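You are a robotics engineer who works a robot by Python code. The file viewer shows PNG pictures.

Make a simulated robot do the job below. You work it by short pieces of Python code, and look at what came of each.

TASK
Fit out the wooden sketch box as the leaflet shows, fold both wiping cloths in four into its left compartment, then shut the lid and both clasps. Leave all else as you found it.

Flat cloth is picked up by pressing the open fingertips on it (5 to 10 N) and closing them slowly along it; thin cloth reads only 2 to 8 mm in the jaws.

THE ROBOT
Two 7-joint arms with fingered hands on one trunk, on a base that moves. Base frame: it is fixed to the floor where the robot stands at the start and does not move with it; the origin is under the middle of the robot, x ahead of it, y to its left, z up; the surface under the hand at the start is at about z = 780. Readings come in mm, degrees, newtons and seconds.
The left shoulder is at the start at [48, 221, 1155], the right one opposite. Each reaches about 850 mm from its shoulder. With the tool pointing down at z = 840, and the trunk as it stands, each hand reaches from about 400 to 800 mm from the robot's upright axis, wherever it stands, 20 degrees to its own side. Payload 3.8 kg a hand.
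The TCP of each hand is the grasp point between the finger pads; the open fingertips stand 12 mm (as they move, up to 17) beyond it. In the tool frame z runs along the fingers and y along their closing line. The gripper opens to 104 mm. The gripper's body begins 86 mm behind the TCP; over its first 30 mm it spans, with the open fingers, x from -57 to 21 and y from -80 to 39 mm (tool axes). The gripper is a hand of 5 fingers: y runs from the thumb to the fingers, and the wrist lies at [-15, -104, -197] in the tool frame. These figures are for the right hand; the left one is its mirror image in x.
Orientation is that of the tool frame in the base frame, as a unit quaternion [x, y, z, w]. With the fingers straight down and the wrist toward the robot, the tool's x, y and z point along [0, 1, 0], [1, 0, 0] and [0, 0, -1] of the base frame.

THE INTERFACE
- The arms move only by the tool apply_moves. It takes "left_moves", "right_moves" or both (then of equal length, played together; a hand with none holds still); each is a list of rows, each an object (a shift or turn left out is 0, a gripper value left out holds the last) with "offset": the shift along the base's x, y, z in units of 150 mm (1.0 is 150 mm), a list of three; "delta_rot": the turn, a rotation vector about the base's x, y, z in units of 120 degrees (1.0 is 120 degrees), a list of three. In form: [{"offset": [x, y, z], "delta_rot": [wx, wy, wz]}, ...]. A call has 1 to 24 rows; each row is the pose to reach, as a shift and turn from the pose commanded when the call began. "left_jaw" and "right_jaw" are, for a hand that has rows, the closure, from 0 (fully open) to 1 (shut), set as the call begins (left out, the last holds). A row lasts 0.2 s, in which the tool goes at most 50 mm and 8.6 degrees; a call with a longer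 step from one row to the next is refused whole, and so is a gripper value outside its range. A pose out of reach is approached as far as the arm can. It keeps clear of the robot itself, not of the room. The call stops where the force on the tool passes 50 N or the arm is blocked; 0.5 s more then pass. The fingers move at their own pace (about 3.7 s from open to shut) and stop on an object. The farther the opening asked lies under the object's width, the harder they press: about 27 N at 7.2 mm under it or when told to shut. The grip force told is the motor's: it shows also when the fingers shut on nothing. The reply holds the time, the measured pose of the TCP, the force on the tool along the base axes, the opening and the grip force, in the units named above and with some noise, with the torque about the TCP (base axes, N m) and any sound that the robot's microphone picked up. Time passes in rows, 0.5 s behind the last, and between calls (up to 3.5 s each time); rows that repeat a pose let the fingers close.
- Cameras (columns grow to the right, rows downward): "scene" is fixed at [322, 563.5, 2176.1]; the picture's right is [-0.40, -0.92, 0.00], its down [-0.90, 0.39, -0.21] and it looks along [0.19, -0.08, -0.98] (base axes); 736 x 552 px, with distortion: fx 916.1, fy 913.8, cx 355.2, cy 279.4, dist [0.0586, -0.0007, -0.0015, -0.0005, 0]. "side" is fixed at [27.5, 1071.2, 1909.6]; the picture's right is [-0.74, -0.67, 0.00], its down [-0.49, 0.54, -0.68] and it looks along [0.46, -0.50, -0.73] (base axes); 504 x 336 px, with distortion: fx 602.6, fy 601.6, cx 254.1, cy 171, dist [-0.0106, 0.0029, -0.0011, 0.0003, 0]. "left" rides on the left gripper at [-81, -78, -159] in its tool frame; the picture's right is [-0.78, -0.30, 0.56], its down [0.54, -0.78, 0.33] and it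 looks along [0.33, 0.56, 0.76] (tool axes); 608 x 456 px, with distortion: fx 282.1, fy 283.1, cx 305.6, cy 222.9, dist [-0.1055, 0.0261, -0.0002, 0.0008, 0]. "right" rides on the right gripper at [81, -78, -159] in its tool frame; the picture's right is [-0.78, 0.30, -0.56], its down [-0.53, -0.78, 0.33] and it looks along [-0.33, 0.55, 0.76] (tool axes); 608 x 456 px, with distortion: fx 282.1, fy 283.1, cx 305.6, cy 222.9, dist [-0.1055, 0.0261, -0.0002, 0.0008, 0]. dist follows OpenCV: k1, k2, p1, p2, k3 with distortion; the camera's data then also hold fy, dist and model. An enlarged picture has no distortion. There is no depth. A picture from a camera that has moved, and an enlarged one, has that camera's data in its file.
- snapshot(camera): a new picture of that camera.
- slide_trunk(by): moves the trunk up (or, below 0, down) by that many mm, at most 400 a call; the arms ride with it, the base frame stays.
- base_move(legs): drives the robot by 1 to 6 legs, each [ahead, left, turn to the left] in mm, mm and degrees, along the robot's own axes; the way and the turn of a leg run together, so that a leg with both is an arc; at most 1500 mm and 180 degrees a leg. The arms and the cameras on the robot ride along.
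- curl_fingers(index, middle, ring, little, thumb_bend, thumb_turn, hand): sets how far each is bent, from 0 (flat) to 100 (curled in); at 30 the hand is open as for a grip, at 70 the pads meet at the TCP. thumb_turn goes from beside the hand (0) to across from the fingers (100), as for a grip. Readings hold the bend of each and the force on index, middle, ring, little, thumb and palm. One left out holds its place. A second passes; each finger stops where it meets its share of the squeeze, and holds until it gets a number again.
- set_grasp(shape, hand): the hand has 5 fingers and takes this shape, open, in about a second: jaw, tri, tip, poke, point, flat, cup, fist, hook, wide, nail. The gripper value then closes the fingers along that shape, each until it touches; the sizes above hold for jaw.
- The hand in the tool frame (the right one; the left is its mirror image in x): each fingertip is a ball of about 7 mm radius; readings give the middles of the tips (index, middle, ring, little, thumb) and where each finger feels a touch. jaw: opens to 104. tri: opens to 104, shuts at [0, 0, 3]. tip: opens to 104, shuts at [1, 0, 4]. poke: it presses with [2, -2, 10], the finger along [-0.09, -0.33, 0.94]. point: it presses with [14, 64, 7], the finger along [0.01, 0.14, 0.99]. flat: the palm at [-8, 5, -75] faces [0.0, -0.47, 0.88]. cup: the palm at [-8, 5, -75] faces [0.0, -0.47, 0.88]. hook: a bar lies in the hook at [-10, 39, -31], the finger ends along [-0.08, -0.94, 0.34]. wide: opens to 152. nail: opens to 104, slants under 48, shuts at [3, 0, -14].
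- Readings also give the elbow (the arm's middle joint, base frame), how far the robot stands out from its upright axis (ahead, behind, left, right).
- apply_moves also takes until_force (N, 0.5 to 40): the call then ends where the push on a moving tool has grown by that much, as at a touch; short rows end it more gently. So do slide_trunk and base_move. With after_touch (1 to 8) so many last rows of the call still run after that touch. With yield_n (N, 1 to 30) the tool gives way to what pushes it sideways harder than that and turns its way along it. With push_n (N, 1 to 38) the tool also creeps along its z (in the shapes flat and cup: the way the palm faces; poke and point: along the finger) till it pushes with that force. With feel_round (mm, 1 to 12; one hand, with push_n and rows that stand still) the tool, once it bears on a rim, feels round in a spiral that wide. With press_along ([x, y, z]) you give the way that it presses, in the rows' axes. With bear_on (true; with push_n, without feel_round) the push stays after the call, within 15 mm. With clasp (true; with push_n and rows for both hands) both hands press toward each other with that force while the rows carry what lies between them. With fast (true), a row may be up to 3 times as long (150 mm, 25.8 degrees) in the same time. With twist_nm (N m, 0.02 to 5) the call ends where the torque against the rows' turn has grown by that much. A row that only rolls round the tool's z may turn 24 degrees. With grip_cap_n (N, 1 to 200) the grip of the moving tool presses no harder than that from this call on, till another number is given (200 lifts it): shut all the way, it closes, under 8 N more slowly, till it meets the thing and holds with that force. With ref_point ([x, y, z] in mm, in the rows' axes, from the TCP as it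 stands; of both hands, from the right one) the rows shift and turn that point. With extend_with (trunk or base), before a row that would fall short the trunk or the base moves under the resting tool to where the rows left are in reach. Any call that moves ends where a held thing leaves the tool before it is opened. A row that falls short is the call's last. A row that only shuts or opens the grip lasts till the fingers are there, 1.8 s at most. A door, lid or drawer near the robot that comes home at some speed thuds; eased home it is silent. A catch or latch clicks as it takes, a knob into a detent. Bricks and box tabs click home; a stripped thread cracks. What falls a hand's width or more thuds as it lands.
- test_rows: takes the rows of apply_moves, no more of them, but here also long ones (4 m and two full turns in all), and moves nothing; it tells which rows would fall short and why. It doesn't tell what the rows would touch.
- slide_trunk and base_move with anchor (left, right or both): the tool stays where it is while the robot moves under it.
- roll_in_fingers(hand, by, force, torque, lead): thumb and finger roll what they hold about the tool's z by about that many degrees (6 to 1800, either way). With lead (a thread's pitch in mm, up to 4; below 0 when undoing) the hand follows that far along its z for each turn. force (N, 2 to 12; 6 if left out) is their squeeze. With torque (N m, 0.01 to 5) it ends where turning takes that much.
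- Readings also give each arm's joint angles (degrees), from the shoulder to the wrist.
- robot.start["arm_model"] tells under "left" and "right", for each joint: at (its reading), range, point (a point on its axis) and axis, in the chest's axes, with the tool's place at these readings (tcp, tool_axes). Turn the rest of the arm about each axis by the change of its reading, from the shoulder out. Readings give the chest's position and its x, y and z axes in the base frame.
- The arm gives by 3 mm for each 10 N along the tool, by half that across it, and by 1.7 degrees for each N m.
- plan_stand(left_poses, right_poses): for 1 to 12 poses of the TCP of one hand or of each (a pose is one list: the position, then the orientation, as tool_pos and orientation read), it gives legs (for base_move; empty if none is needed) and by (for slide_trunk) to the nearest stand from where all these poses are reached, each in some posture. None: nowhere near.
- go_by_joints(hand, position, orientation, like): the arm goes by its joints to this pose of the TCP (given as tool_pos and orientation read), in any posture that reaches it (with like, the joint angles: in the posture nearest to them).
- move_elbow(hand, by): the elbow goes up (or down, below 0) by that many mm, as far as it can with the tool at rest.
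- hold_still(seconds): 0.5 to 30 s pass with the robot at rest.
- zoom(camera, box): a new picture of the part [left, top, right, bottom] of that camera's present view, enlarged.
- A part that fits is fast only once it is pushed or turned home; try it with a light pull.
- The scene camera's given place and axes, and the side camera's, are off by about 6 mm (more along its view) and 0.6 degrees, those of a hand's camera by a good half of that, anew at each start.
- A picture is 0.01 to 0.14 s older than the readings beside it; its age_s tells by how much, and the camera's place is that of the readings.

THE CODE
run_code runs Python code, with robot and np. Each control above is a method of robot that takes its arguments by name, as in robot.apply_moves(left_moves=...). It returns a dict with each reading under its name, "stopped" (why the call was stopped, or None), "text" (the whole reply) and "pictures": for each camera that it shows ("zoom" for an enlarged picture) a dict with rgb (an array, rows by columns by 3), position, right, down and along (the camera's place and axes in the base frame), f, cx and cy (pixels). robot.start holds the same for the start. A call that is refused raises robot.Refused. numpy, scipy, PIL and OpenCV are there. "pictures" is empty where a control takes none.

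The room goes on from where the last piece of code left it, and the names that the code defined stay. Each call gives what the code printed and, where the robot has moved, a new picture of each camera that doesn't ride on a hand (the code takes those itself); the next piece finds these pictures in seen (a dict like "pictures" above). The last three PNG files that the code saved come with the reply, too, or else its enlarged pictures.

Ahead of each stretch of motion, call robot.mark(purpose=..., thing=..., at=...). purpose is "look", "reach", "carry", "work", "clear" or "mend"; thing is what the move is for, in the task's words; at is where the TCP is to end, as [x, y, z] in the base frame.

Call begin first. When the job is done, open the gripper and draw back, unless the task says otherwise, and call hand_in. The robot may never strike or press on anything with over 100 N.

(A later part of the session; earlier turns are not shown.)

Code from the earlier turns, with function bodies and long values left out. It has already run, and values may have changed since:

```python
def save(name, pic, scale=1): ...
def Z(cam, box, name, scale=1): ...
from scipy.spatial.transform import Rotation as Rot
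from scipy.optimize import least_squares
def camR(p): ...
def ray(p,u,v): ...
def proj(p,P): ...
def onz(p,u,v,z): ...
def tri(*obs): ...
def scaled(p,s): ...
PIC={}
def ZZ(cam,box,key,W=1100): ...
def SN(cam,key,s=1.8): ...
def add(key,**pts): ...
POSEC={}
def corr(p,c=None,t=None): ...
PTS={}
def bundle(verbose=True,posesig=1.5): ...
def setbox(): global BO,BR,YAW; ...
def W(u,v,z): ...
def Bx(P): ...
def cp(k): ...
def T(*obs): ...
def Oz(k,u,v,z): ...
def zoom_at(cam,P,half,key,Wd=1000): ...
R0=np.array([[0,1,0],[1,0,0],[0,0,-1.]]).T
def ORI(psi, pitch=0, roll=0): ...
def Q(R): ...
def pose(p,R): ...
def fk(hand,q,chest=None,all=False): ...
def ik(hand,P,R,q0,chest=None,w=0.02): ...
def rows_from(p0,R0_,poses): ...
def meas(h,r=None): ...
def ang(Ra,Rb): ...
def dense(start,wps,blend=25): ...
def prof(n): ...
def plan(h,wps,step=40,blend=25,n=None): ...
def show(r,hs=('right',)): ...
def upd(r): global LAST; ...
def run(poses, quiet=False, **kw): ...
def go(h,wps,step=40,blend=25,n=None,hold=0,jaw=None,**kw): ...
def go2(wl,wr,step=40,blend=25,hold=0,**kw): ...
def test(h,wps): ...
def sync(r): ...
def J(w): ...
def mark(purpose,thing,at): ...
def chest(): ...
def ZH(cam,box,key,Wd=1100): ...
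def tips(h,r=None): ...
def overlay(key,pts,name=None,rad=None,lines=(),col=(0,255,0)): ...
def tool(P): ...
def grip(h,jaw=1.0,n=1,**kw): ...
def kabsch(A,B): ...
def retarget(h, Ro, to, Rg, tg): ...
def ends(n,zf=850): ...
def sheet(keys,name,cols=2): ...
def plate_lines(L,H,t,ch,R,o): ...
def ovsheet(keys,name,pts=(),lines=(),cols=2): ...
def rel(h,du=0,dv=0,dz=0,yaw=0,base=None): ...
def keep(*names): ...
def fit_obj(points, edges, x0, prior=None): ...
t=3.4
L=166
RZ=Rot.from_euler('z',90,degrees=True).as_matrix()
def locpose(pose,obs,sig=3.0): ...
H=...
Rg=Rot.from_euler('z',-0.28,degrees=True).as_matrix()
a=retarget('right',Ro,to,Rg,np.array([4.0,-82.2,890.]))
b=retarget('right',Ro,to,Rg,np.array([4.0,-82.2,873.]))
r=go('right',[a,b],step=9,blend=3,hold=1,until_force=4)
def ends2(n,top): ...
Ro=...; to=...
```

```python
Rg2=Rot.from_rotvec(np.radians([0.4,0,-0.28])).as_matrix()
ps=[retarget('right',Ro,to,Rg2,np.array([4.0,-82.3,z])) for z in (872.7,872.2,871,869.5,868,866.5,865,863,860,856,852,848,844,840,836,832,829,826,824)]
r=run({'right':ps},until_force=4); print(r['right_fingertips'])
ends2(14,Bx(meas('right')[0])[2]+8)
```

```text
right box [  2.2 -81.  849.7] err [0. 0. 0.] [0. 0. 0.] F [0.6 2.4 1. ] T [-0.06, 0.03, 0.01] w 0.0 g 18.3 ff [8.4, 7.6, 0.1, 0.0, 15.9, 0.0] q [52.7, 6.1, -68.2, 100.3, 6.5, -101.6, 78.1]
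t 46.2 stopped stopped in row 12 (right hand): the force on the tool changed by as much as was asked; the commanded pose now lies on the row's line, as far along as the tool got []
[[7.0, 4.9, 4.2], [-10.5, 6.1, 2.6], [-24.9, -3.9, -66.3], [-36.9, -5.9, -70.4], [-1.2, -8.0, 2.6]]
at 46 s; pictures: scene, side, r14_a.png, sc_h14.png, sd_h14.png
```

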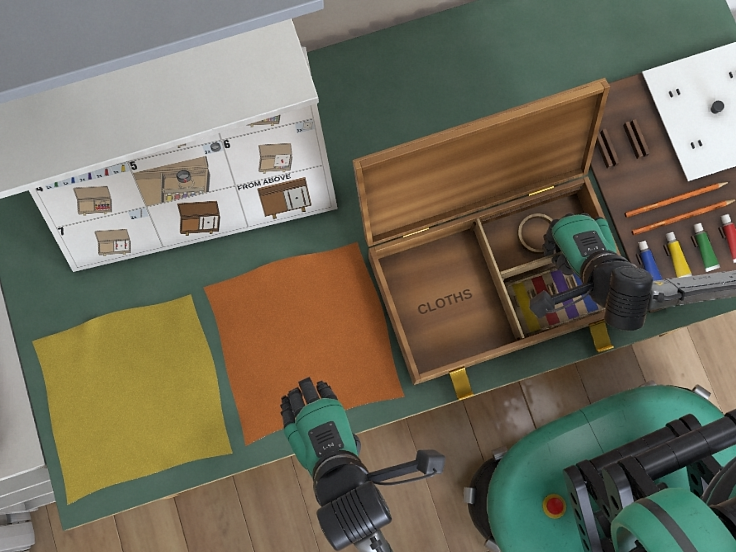

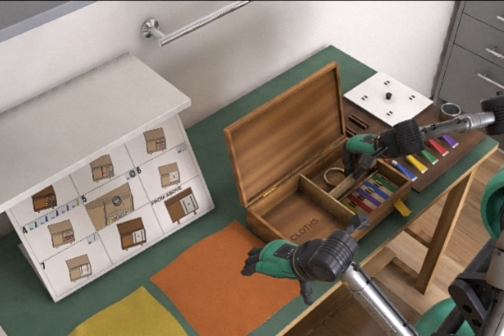

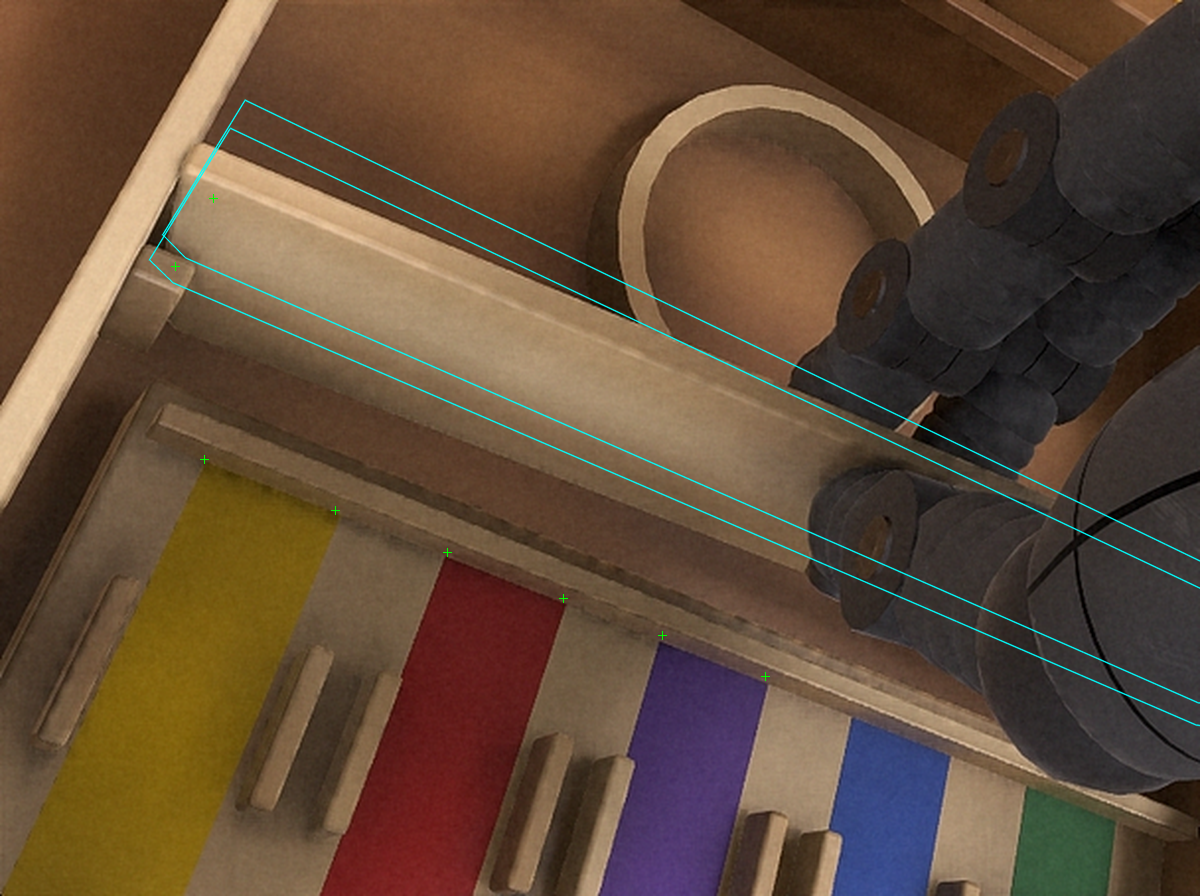

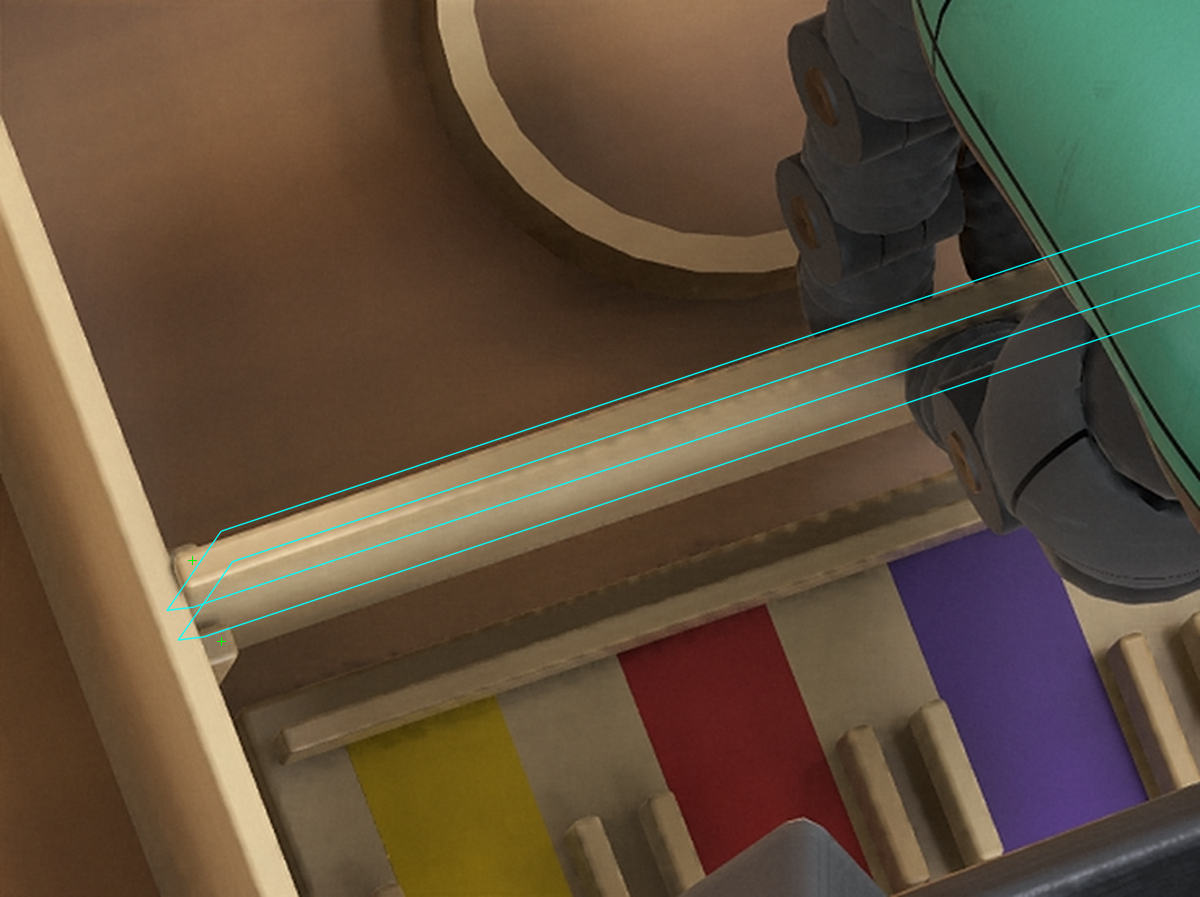

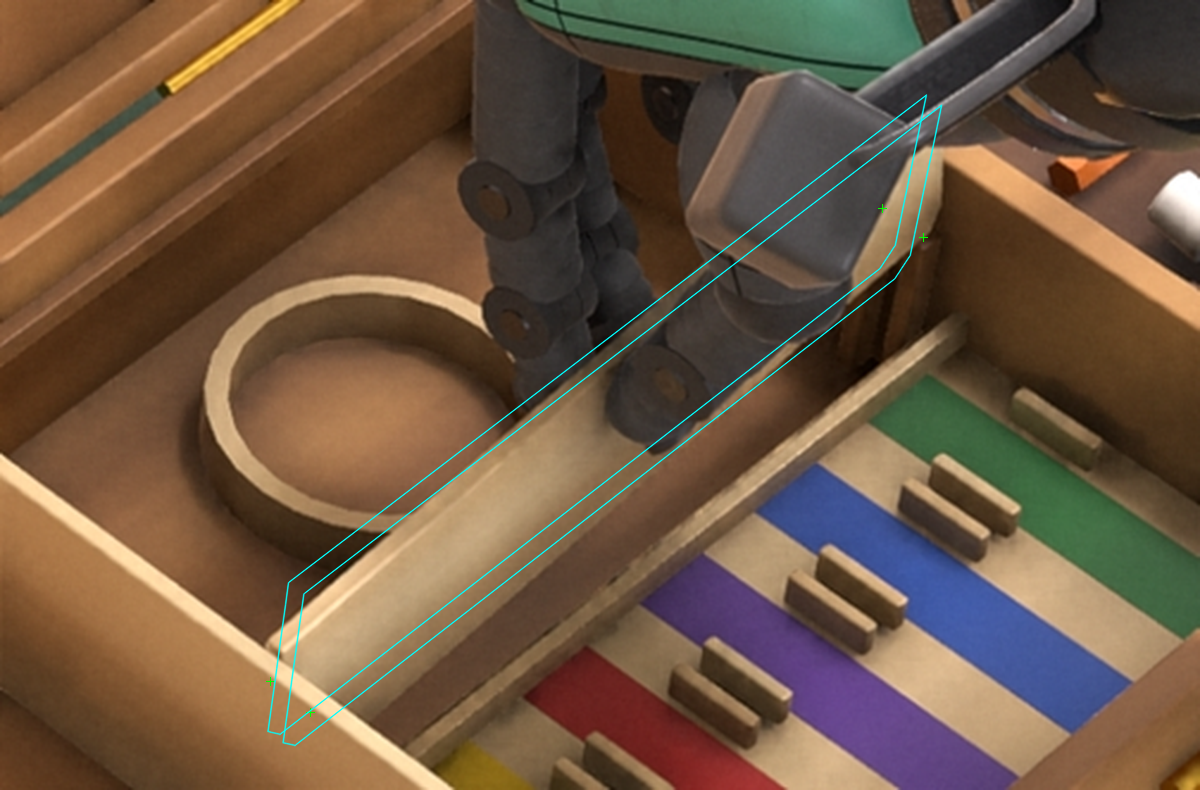

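```python
zoom_at('side',W(4,-163,832),14,'sd_h14c',1000)
ZH('right',[290,290,390,365],'r14_c',1000)
locpose('r14',[('r14_a',(202,465),'sy1'),('r14_a',(338,516),'sy2'),('r14_a',(445,558),'sr1'),('r14_a',(565,604),'sr2'),('r14_a',(659,643),'sp1'),('r14_a',(766,684),'sp2')])
Ro,to=fit_obj([('sc_h14',(184,574),(0,83,0)),('sd_h14',(272,643),(0,83,0)),('r14_a',(188,156),(0,83,0))],
 [('sc_h14',[(225,541),(815,336),(1045,262)],(t/2,83,0),(t/2,-83,0)),('sd_h14',[(300,610),(520,421),(640,315)],(t/2,83,0),(t/2,-83,0)),
  ('sc_h14',[(238,646),(915,424)],(-t/2,83,-H),(-t/2,-83,-H)),('sd_h14',[(372,719),(660,453),(900,256)],(-t/2,83,-H),(-t/2,-83,-H)),
  ('r14_a',[(206,144),(640,323),(1060,493)],(t/2,83,0),(t/2,-83,0)),('r14_a',[(190,333),(806,573)],(-t/2,83,-H),(-t/2,-83,-H))],[4,-82,857,0,0,0])
print('feet',Ro@np.array([0,80,-H])+to,Ro@np.array([0,-80,-H])+to)
ls=plate_lines(L,H,t,3.5,Ro@RZ,to)
overlay('sd_h14c',[W(8.3,-163.5,828),W(-1.1,-163.3,828)],'o1.png',lines=ls)
```

```text
r14 offset(box) [ 2.3  1.7 -1.3] res [0.2 0.4 0.2 0.3 0.3 0.2]
fit t [  3.2 -78.7 858.4] rot [-9.68, 1.27, -1.76] res [ 0.3 -0.   0.  -0.3 -0.2 -0.   0.2  0.2  0.1 -0.1  0.6  0.3 -0.1 -0.5 -0.3 -0.3 -0.8 -0.1  1.5 -0.4  0.1 -0.1  0.   0.4 -0.2]
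feet [  4.4  -6.8 804. ] [  -0.2 -164.4  831. ]
at 46 s; pictures: sd_h14c.png, r14_c.png, o1.png
```

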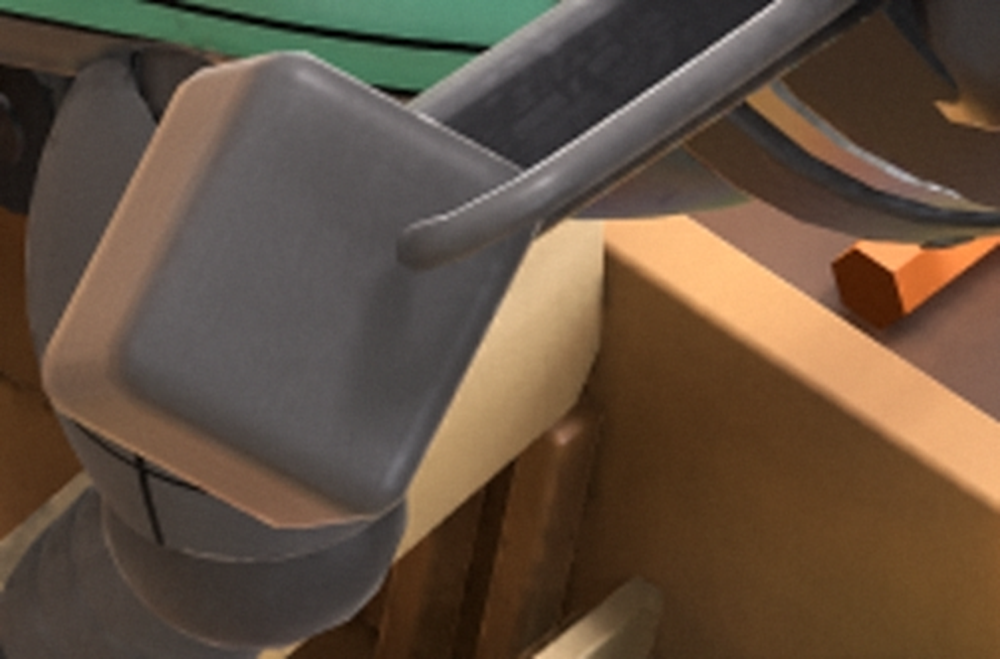

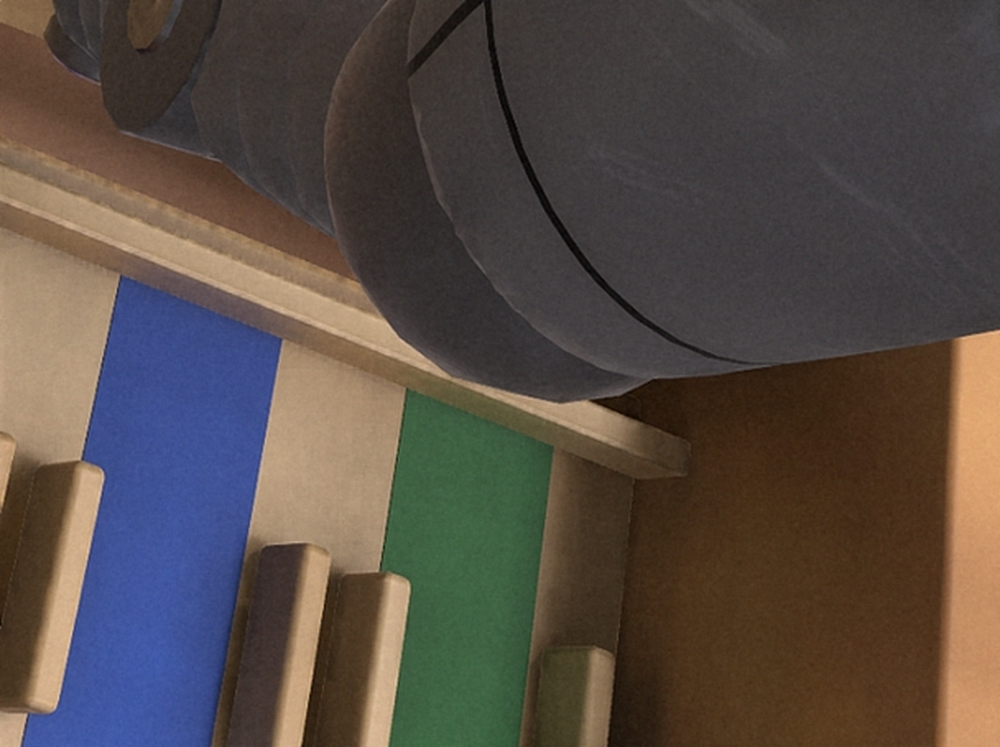

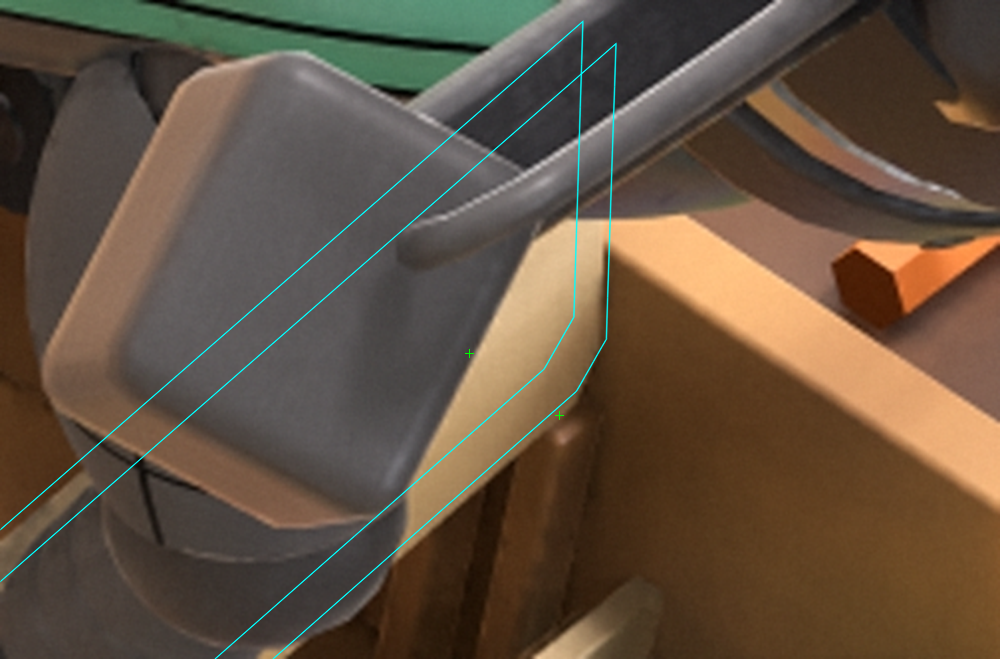

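```python
mark('mend','short divider',W(4,-82,822))
def sdpose(th,zl,ul=4.4,ur=3.9):
    yaw=np.degrees((ur-ul)/160)
    R=Rot.from_euler('z',yaw,degrees=True).as_matrix()@Rot.from_euler('x',th,degrees=True).as_matrix()
    c=np.array([(ul+ur)/2,-82.2,0]); o=c-R@np.array([0,0,-H/2]); o[2]+=zl-(R@np.array([0,80,-H])+o)[2]
    return retarget('right',Ro,to,R,o)
ps=[sdpose(-9.4,805.5,4.4,2),sdpose(-9.2,806,4.4,4.0),sdpose(-9.2,806,4.4,4.0),sdpose(-8.4,806),sdpose(-7.6,806),sdpose(-6.6,806),sdpose(-5.2,806),sdpose(-3.6,806),sdpose(-2,805)]
r=run({'right':ps},until_force=4); print(r['right_fingertips'])
zoom_at('side',W(4,-82,835),42,'sd_h15',1200)
ZH('right',[160,195,360,345],'r15_a',1000)
```

```text
right box [  2.9 -81.5 848.2] err [0. 0. 0.] [0. 0. 0.] F [-1.   2.9  0.9] T [0.02, 0.02, -0.03] w 0.0 g 17.9 ff [7.5, 6.9, 0.0, 0.0, 15.7, 0.1] q [50.6, 9.4, -67.2, 103.8, 6.1, -96.8, 78.8]
t 48.5 stopped stopped in row 9 (right hand): the force on the tool changed by as much as was asked; the commanded pose now lies on the row's line, as far along as the tool got []
[[8.4, 4.7, 4.7], [-7.8, 4.6, 2.7], [-24.9, -3.9, -66.3], [-36.9, -5.9, -70.4], [-1.8, -7.6, 2.5]]
at 48 s; pictures: scene, side, sd_h15.png, r15_a.png
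```

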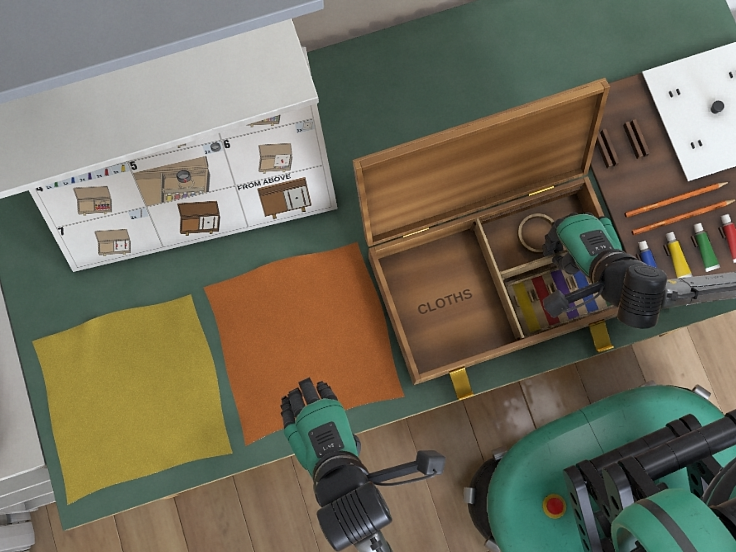

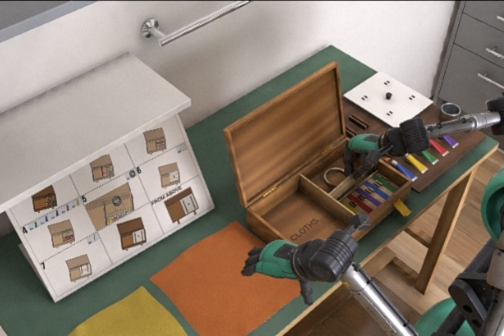

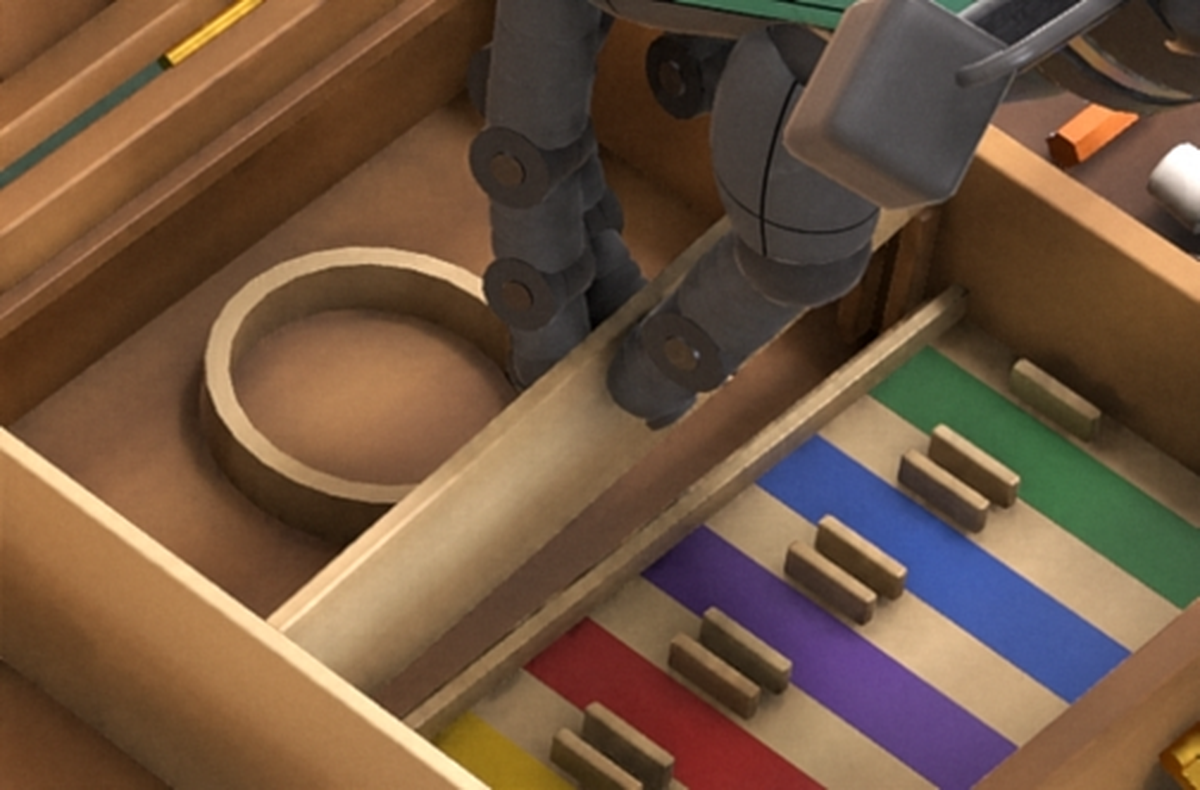

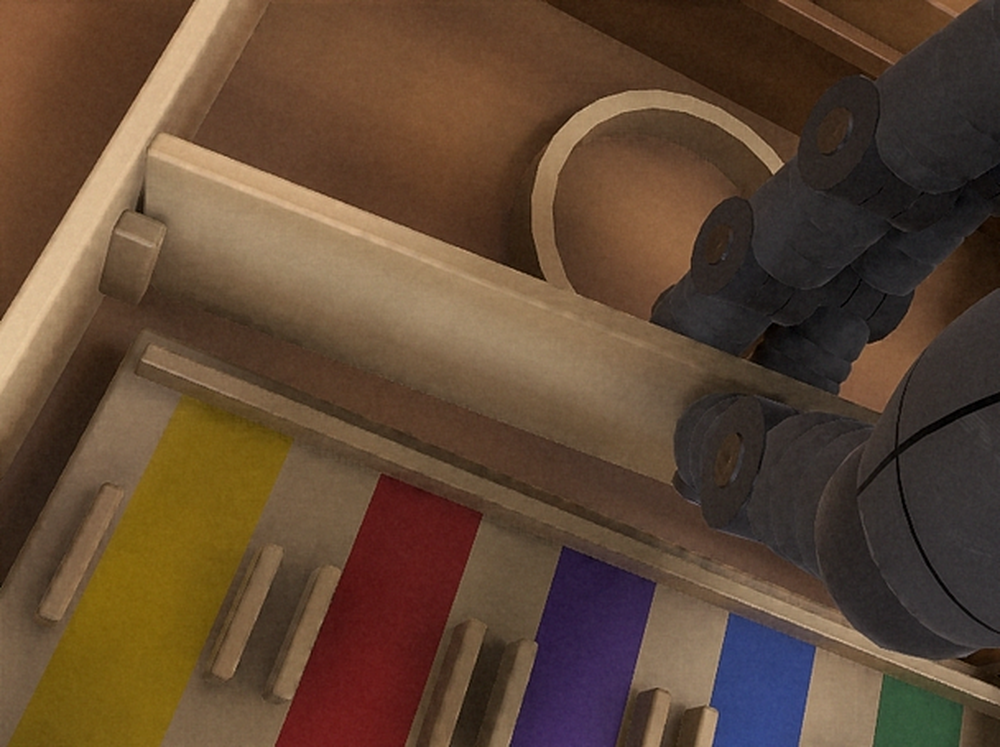

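```python
zoom_at('scene',W(4,-45,835),42,'sc_h15',1200)
locpose('r15',[('r15_a',(181,395),'sy1'),('r15_a',(293,438),'sy2'),('r15_a',(381,474),'sr1'),('r15_a',(482,514),'sr2'),('r15_a',(564,546),'sp1'),('r15_a',(657,582),'sp2')])
zoom_at('side',W(4,-163,832),14,'sd_h15c',1000)
print(Rot.from_matrix(BR.T@meas('right')[1]@R0.T).as_euler('xyz',degrees=True))
```

```text
r15 offset(box) [ 2.   1.8 -1.4] res [0.2 0.5 0.3 0.1 0.3 0.3]
[ 6.5 -2.8 -4.4]
at 48 s; pictures: sc_h15.png, sd_h15c.png
```

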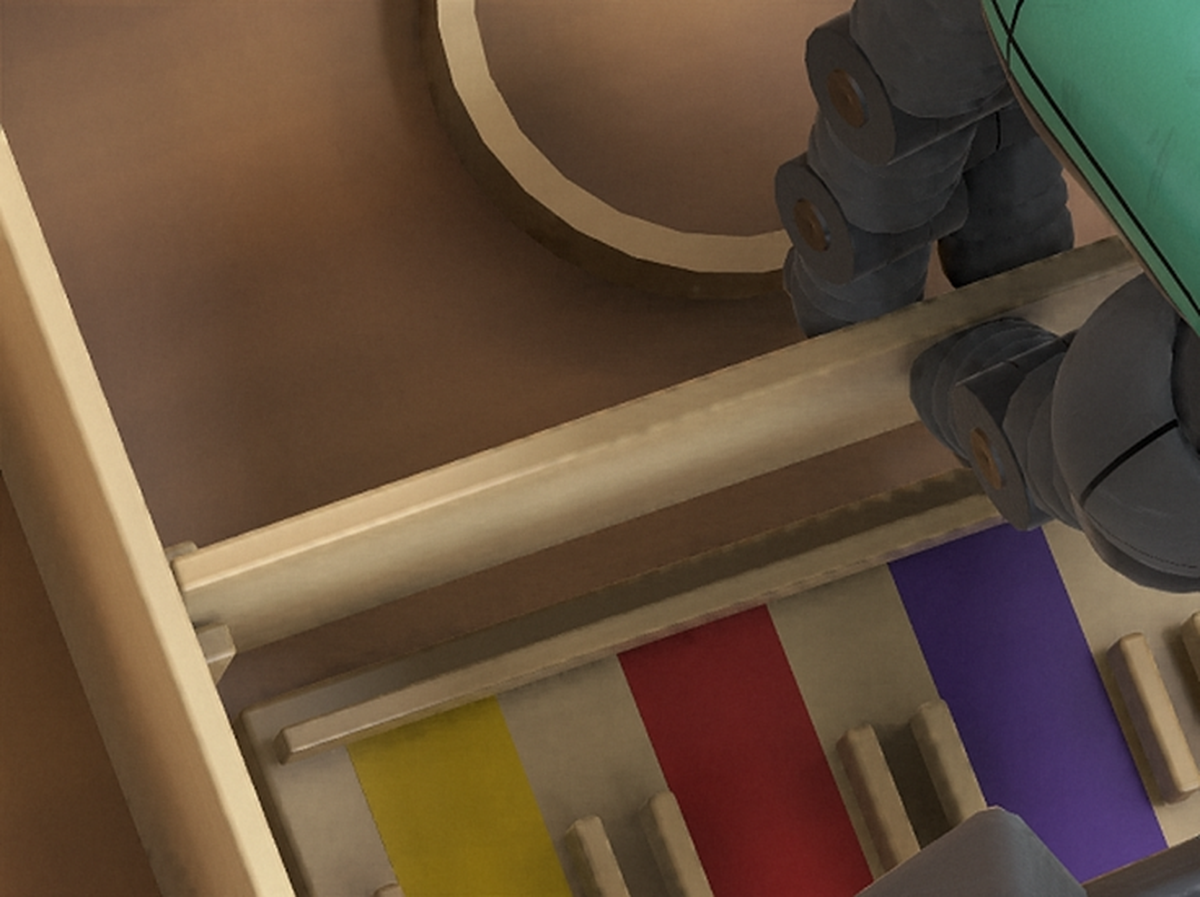

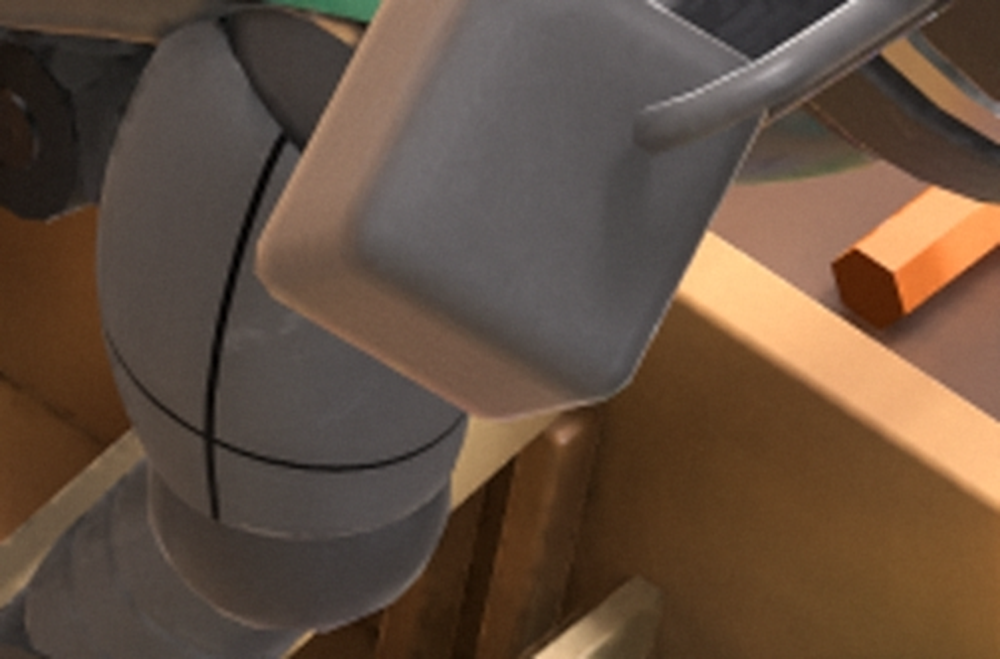

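```python
Ro,to=fit_obj([('sc_h15',(179,577),(0,83,0)),('r15_a',(153,143),(0,83,0))],
 [('sc_h15',[(230,538),(805,340),(1115,237)],(t/2,83,0),(t/2,-83,0)),('sd_h15',[(300,590),(520,396),(720,223)],(t/2,83,0),(t/2,-83,0)),
  ('sc_h15',[(238,648),(920,422)],(-t/2,83,-H),(-t/2,-83,-H)),('sd_h15',[(365,693),(655,432)],(-t/2,83,-H),(-t/2,-83,-H)),('sd_h15c',[(455,510),(560,417)],(-t/2,83,-H),(-t/2,-83,-H)),
  ('r15_a',[(165,133),(575,293),(880,415)],(t/2,83,0),(t/2,-83,0)),('r15_a',[(160,300),(672,484)],(-t/2,83,-H),(-t/2,-83,-H))],[4,-82,857,0,0,0])
print('feet',Ro@np.array([0,80,-H])+to,Ro@np.array([0,-80,-H])+to)
th0=Rot.from_matrix(Ro).as_euler('xyz',degrees=True); print(th0)
zl0=(Ro@np.array([0,80,-H])+to)[2]
ps=[sdpose(th0[0]+d,zl0+2.8*d+dz,4.4,ur) for d,dz,ur in [(1,1.5,0.5),(2.5,2.5,1),(4,3,2),(5,3,3),(5,3,3)]]
print([Bx(p[0]) for p in ps])
r=run({'right':ps}); print(r['right_fingertips'])
ZH('right',[160,195,360,345],'r16_a',1000)
zoom_at('scene',W(4,-45,835),42,'sc_h16',1200)
zoom_at('side',W(4,-82,835),42,'sd_h16',1200)
```

```text
fit t [  3.7 -79.  855.3] rot [-9.43, 1.12, -1.46] res [ 0.1 -0.3  0.1  0.2  0.3  0.1  0.4  0.6  0.3 -0.1  0.  -0.3 -0.3 -0.9  1.2  1.7 -0.2 -0.3 -0.  -0.1 -0.5 -0.9 -0.2]
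feet [  4.7  -6.9 801.3] [   0.9 -164.7  827.5]
[-9.4  1.  -1.5]
[array([  1.8, -81.6, 851.2]), array([  2.1, -81.9, 854.4]), array([  2.6, -82.3, 857.1]), array([  3.1, -82.5, 858.5]), array([  3.1, -82.5, 858.5])]
right box [  4.1 -83.5 857.9] err [ 1.  -1.  -0.6] [-0.1  0.1 -0.2] F [ 0.1  1.4 -0.3] T [0.02, -0.01, -0.04] w 0.0 g 17.9 ff [8.8, 6.2, 0.1, 0.1, 15.1, 0.1] q [48.9, 12.3, -65.2, 107.8, 6.4, -93.2, 79.8]
t 49.7 stopped None []
[[7.8, 4.7, 3.8], [-9.2, 6.2, 3.4], [-24.9, -3.9, -66.3], [-36.9, -5.9, -70.4], [-2.1, -8.6, 1.7]]
at 50 s; pictures: scene, side, r16_a.png, sc_h16.png, sd_h16.png
```

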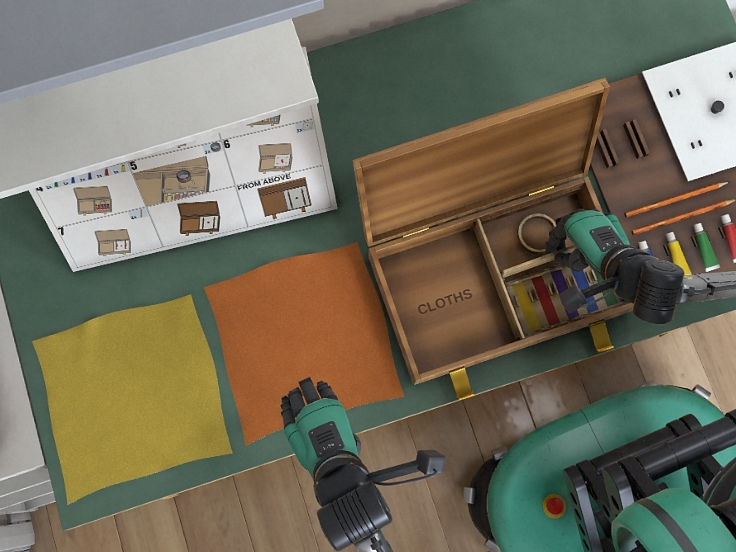

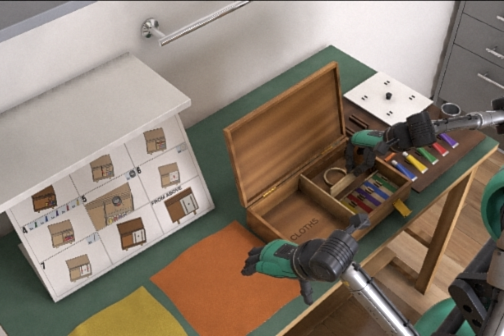

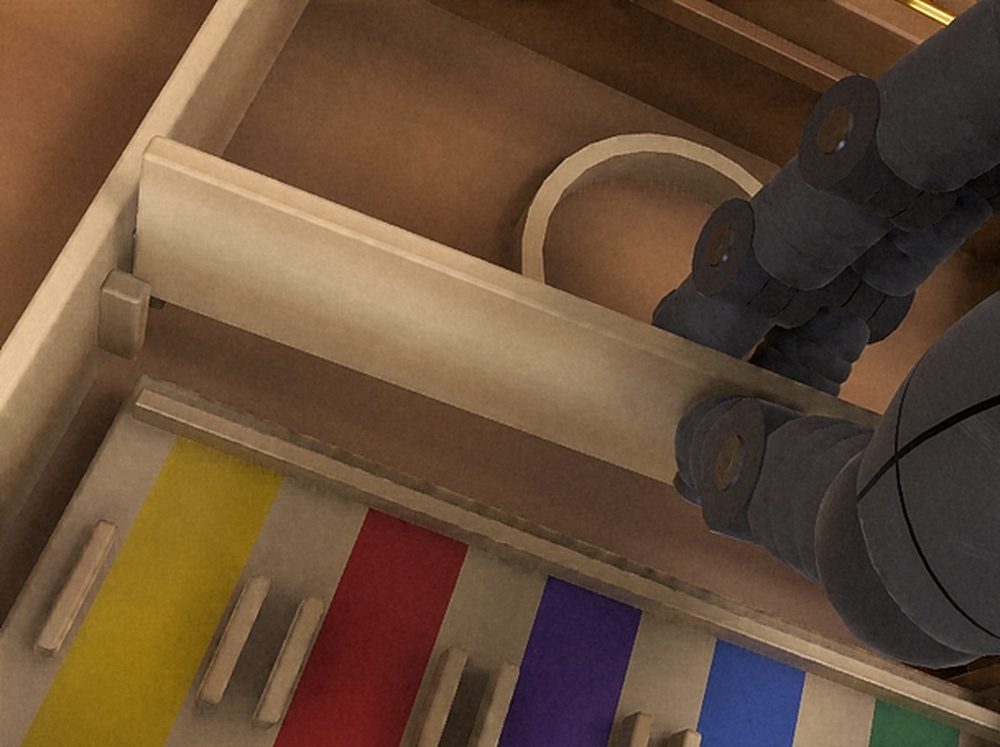

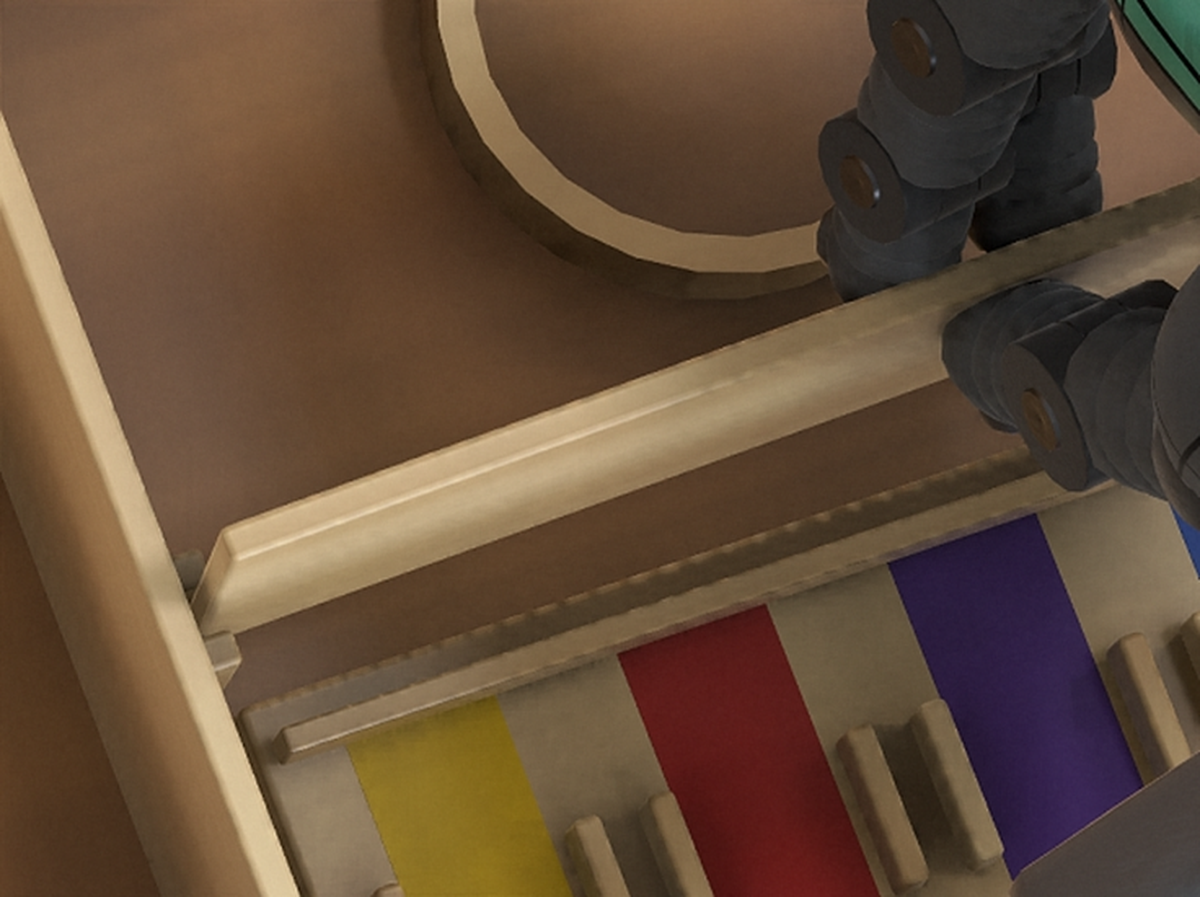

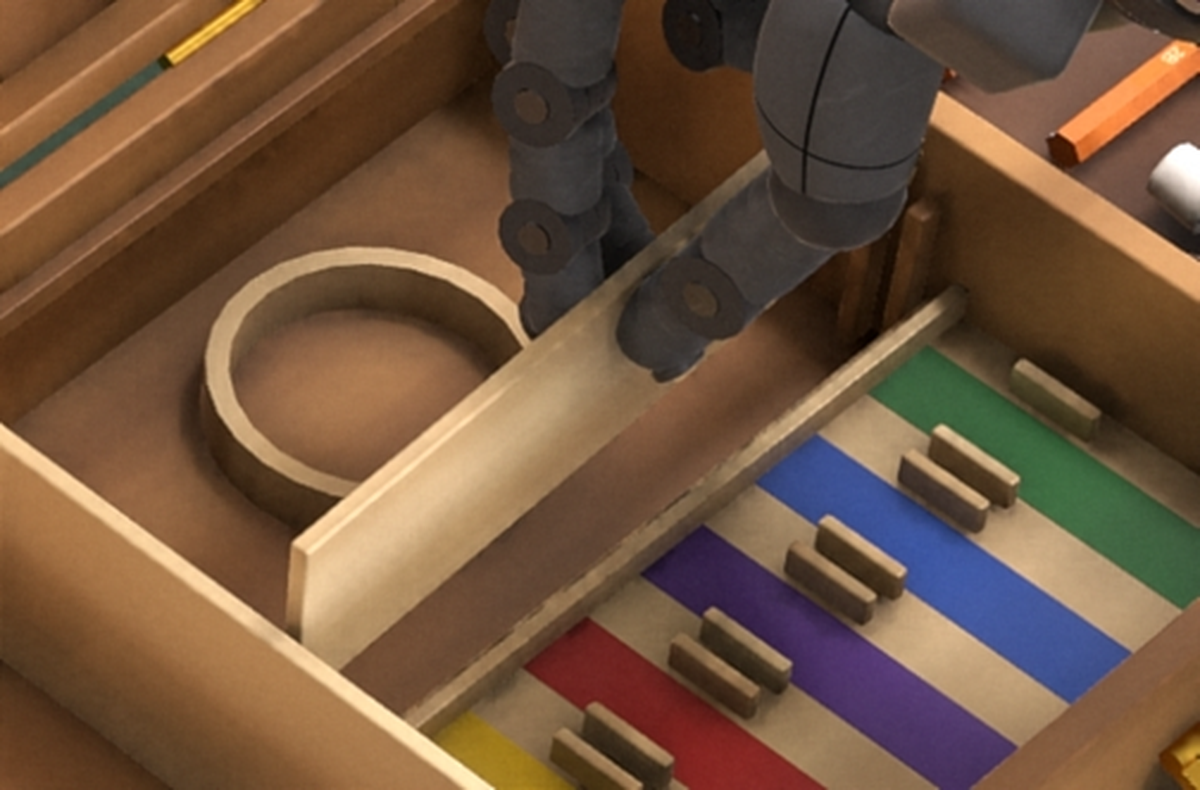

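```python
locpose('r16',[('r16_a',(178,436),'sy1'),('r16_a',(283,475),'sy2'),('r16_a',(369,509),'sr1'),('r16_a',(468,546),'sr2'),('r16_a',(550,576),'sp1'),('r16_a',(642,610),'sp2')])
Ro,to=fit_obj([('sc_h16',(229,544),(0,83,0)),('r16_a',(150,146),(0,83,0)),('sd_h16',(298,547),(0,83,0))],
 [('sc_h16',[(230,526),(842,302),(1195,181)],(t/2,83,0),(t/2,-83,0)),('sd_h16',[(305,530),(530,342),(762,152)],(t/2,83,0),(t/2,-83,0)),
  ('sc_h16',[(240,631),(945,378)],(-t/2,83,-H),(-t/2,-83,-H)),('sd_h16',[(340,671),(680,385)],(-t/2,83,-H),(-t/2,-83,-H)),
  ('r16_a',[(160,137),(548,284),(880,414)],(t/2,83,0),(t/2,-83,0)),('r16_a',[(165,301),(672,484)],(-t/2,83,-H),(-t/2,-83,-H))],[4,-82,857,0,0,0])
print('feet',Ro@np.array([0,80,-H])+to,Ro@np.array([0,-80,-H])+to)
zoom_at('side',W(4,-163,832),14,'sd_h16c',1000)
overlay('sd_h16c',[W(8.3,-163.5,828),W(-1.1,-163.3,828)],'o1.png',lines=plate_lines(L,H,t,3.5,Ro@RZ,to))
```

```text
r16 offset(box) [ 2.2  2.1 -0.8] res [0.3 0.4 0.4 0.1 0.2 0.3]
fit t [  5.  -81.8 864.7] rot [-2.55, 0.79, 0.61] res [ 0.1 -0.2  0.   0.1  0.2  0.1 -0.1 -0.  -0.  -0.   0.4 -0.1 -0.   0.2 -0.2 -0.4 -0.4  0.1  0.  -0.2  0.1 -0.2  0.4  0.4]
feet [  3.6  -3.8 819.7] [   5.4 -163.6  826.8]
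at 50 s; pictures: sd_h16c.png, o1.png
```

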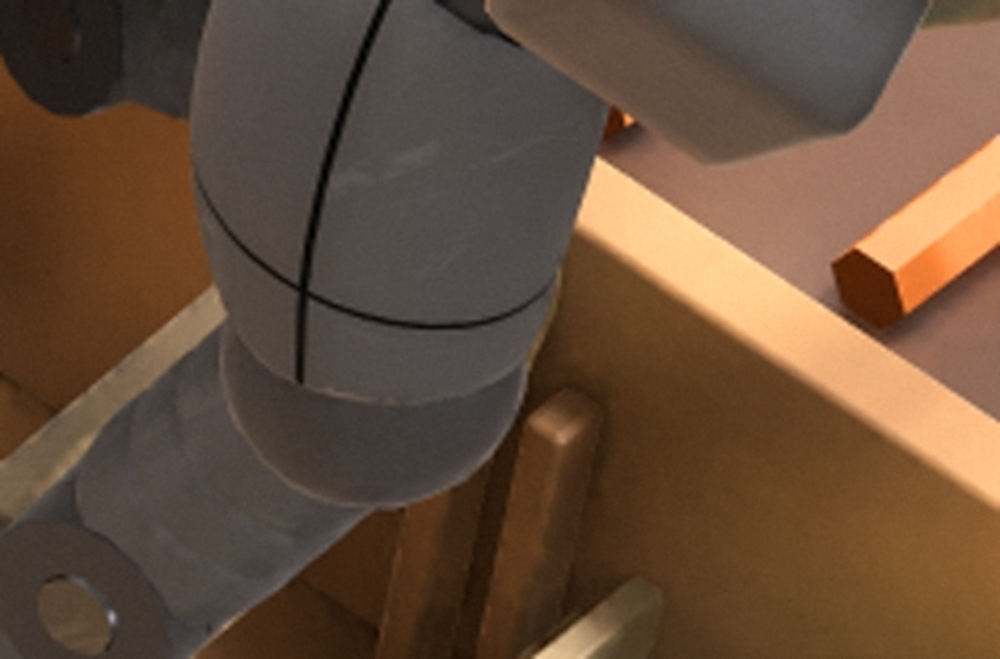

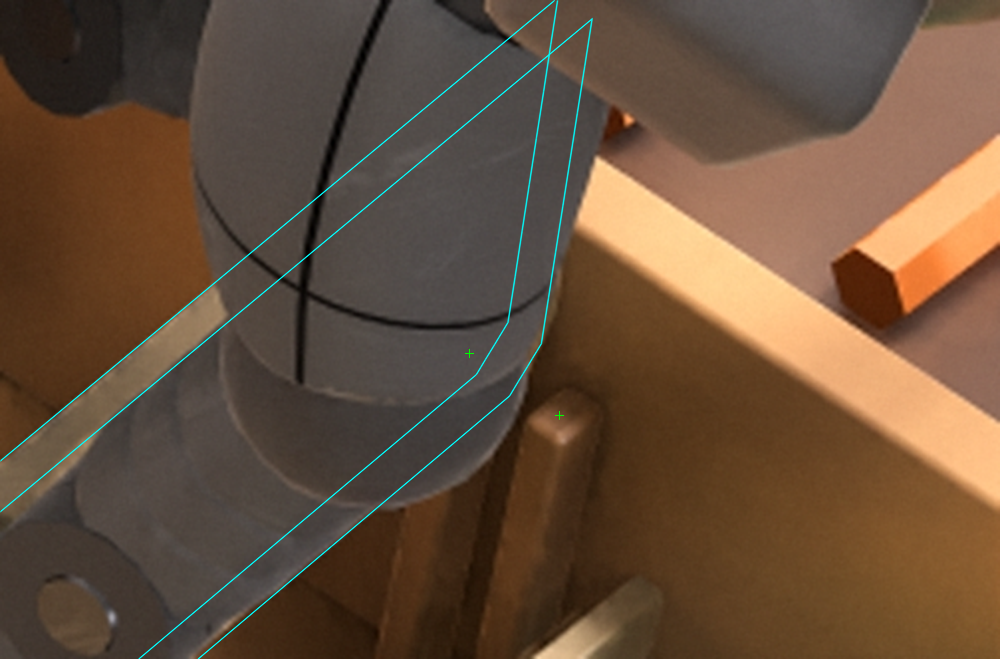

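```python
def sdpose(th,zl,ul=3.7,ur=3.6,vc=-81.8):
    yaw=np.degrees((ur-ul)/160)
    R=Rot.from_euler('z',yaw,degrees=True).as_matrix()@Rot.from_euler('x',th,degrees=True).as_matrix()
    c=np.array([(ul+ur)/2,vc,0]); o=c-R@np.array([0,0,-H/2]); o[2]+=zl-(R@np.array([0,80,-H])+o)[2]
    return retarget('right',Ro,to,R,o)
ps=[sdpose(-2.55,820.5),sdpose(-2.55,820.5),sdpose(-2.3,819.5),sdpose(-2,818.5),sdpose(-1.7,817.5),sdpose(-1.4,816.3),sdpose(-1.1,815)]
r=run({'right':ps},until_force=3); print(r['right_fingertips'])
ZH('right',[160,195,360,345],'r17_a',1000)
zoom_at('side',W(4,-82,835),42,'sd_h17',1200)
```

```text
right box [  2.9 -82.5 851.9] err [ 1.  -0.6  0.1] [-0.4  0.  -0.1] F [0.7 1.4 0.9] T [-0.11, 0.0, -0.05] w 0.0 g 18.1 ff [8.9, 7.2, 0.0, 0.0, 15.7, 0.1] q [47.7, 12.9, -65.9, 108.2, 4.4, -91.8, 81.4]
t 51.6 stopped None []
[[8.7, 4.1, 4.1], [-9.2, 6.2, 3.4], [-24.9, -3.9, -66.3], [-36.9, -5.9, -70.4], [-1.8, -7.7, 2.6]]
at 52 s; pictures: scene, side, r17_a.png, sd_h17.png
```

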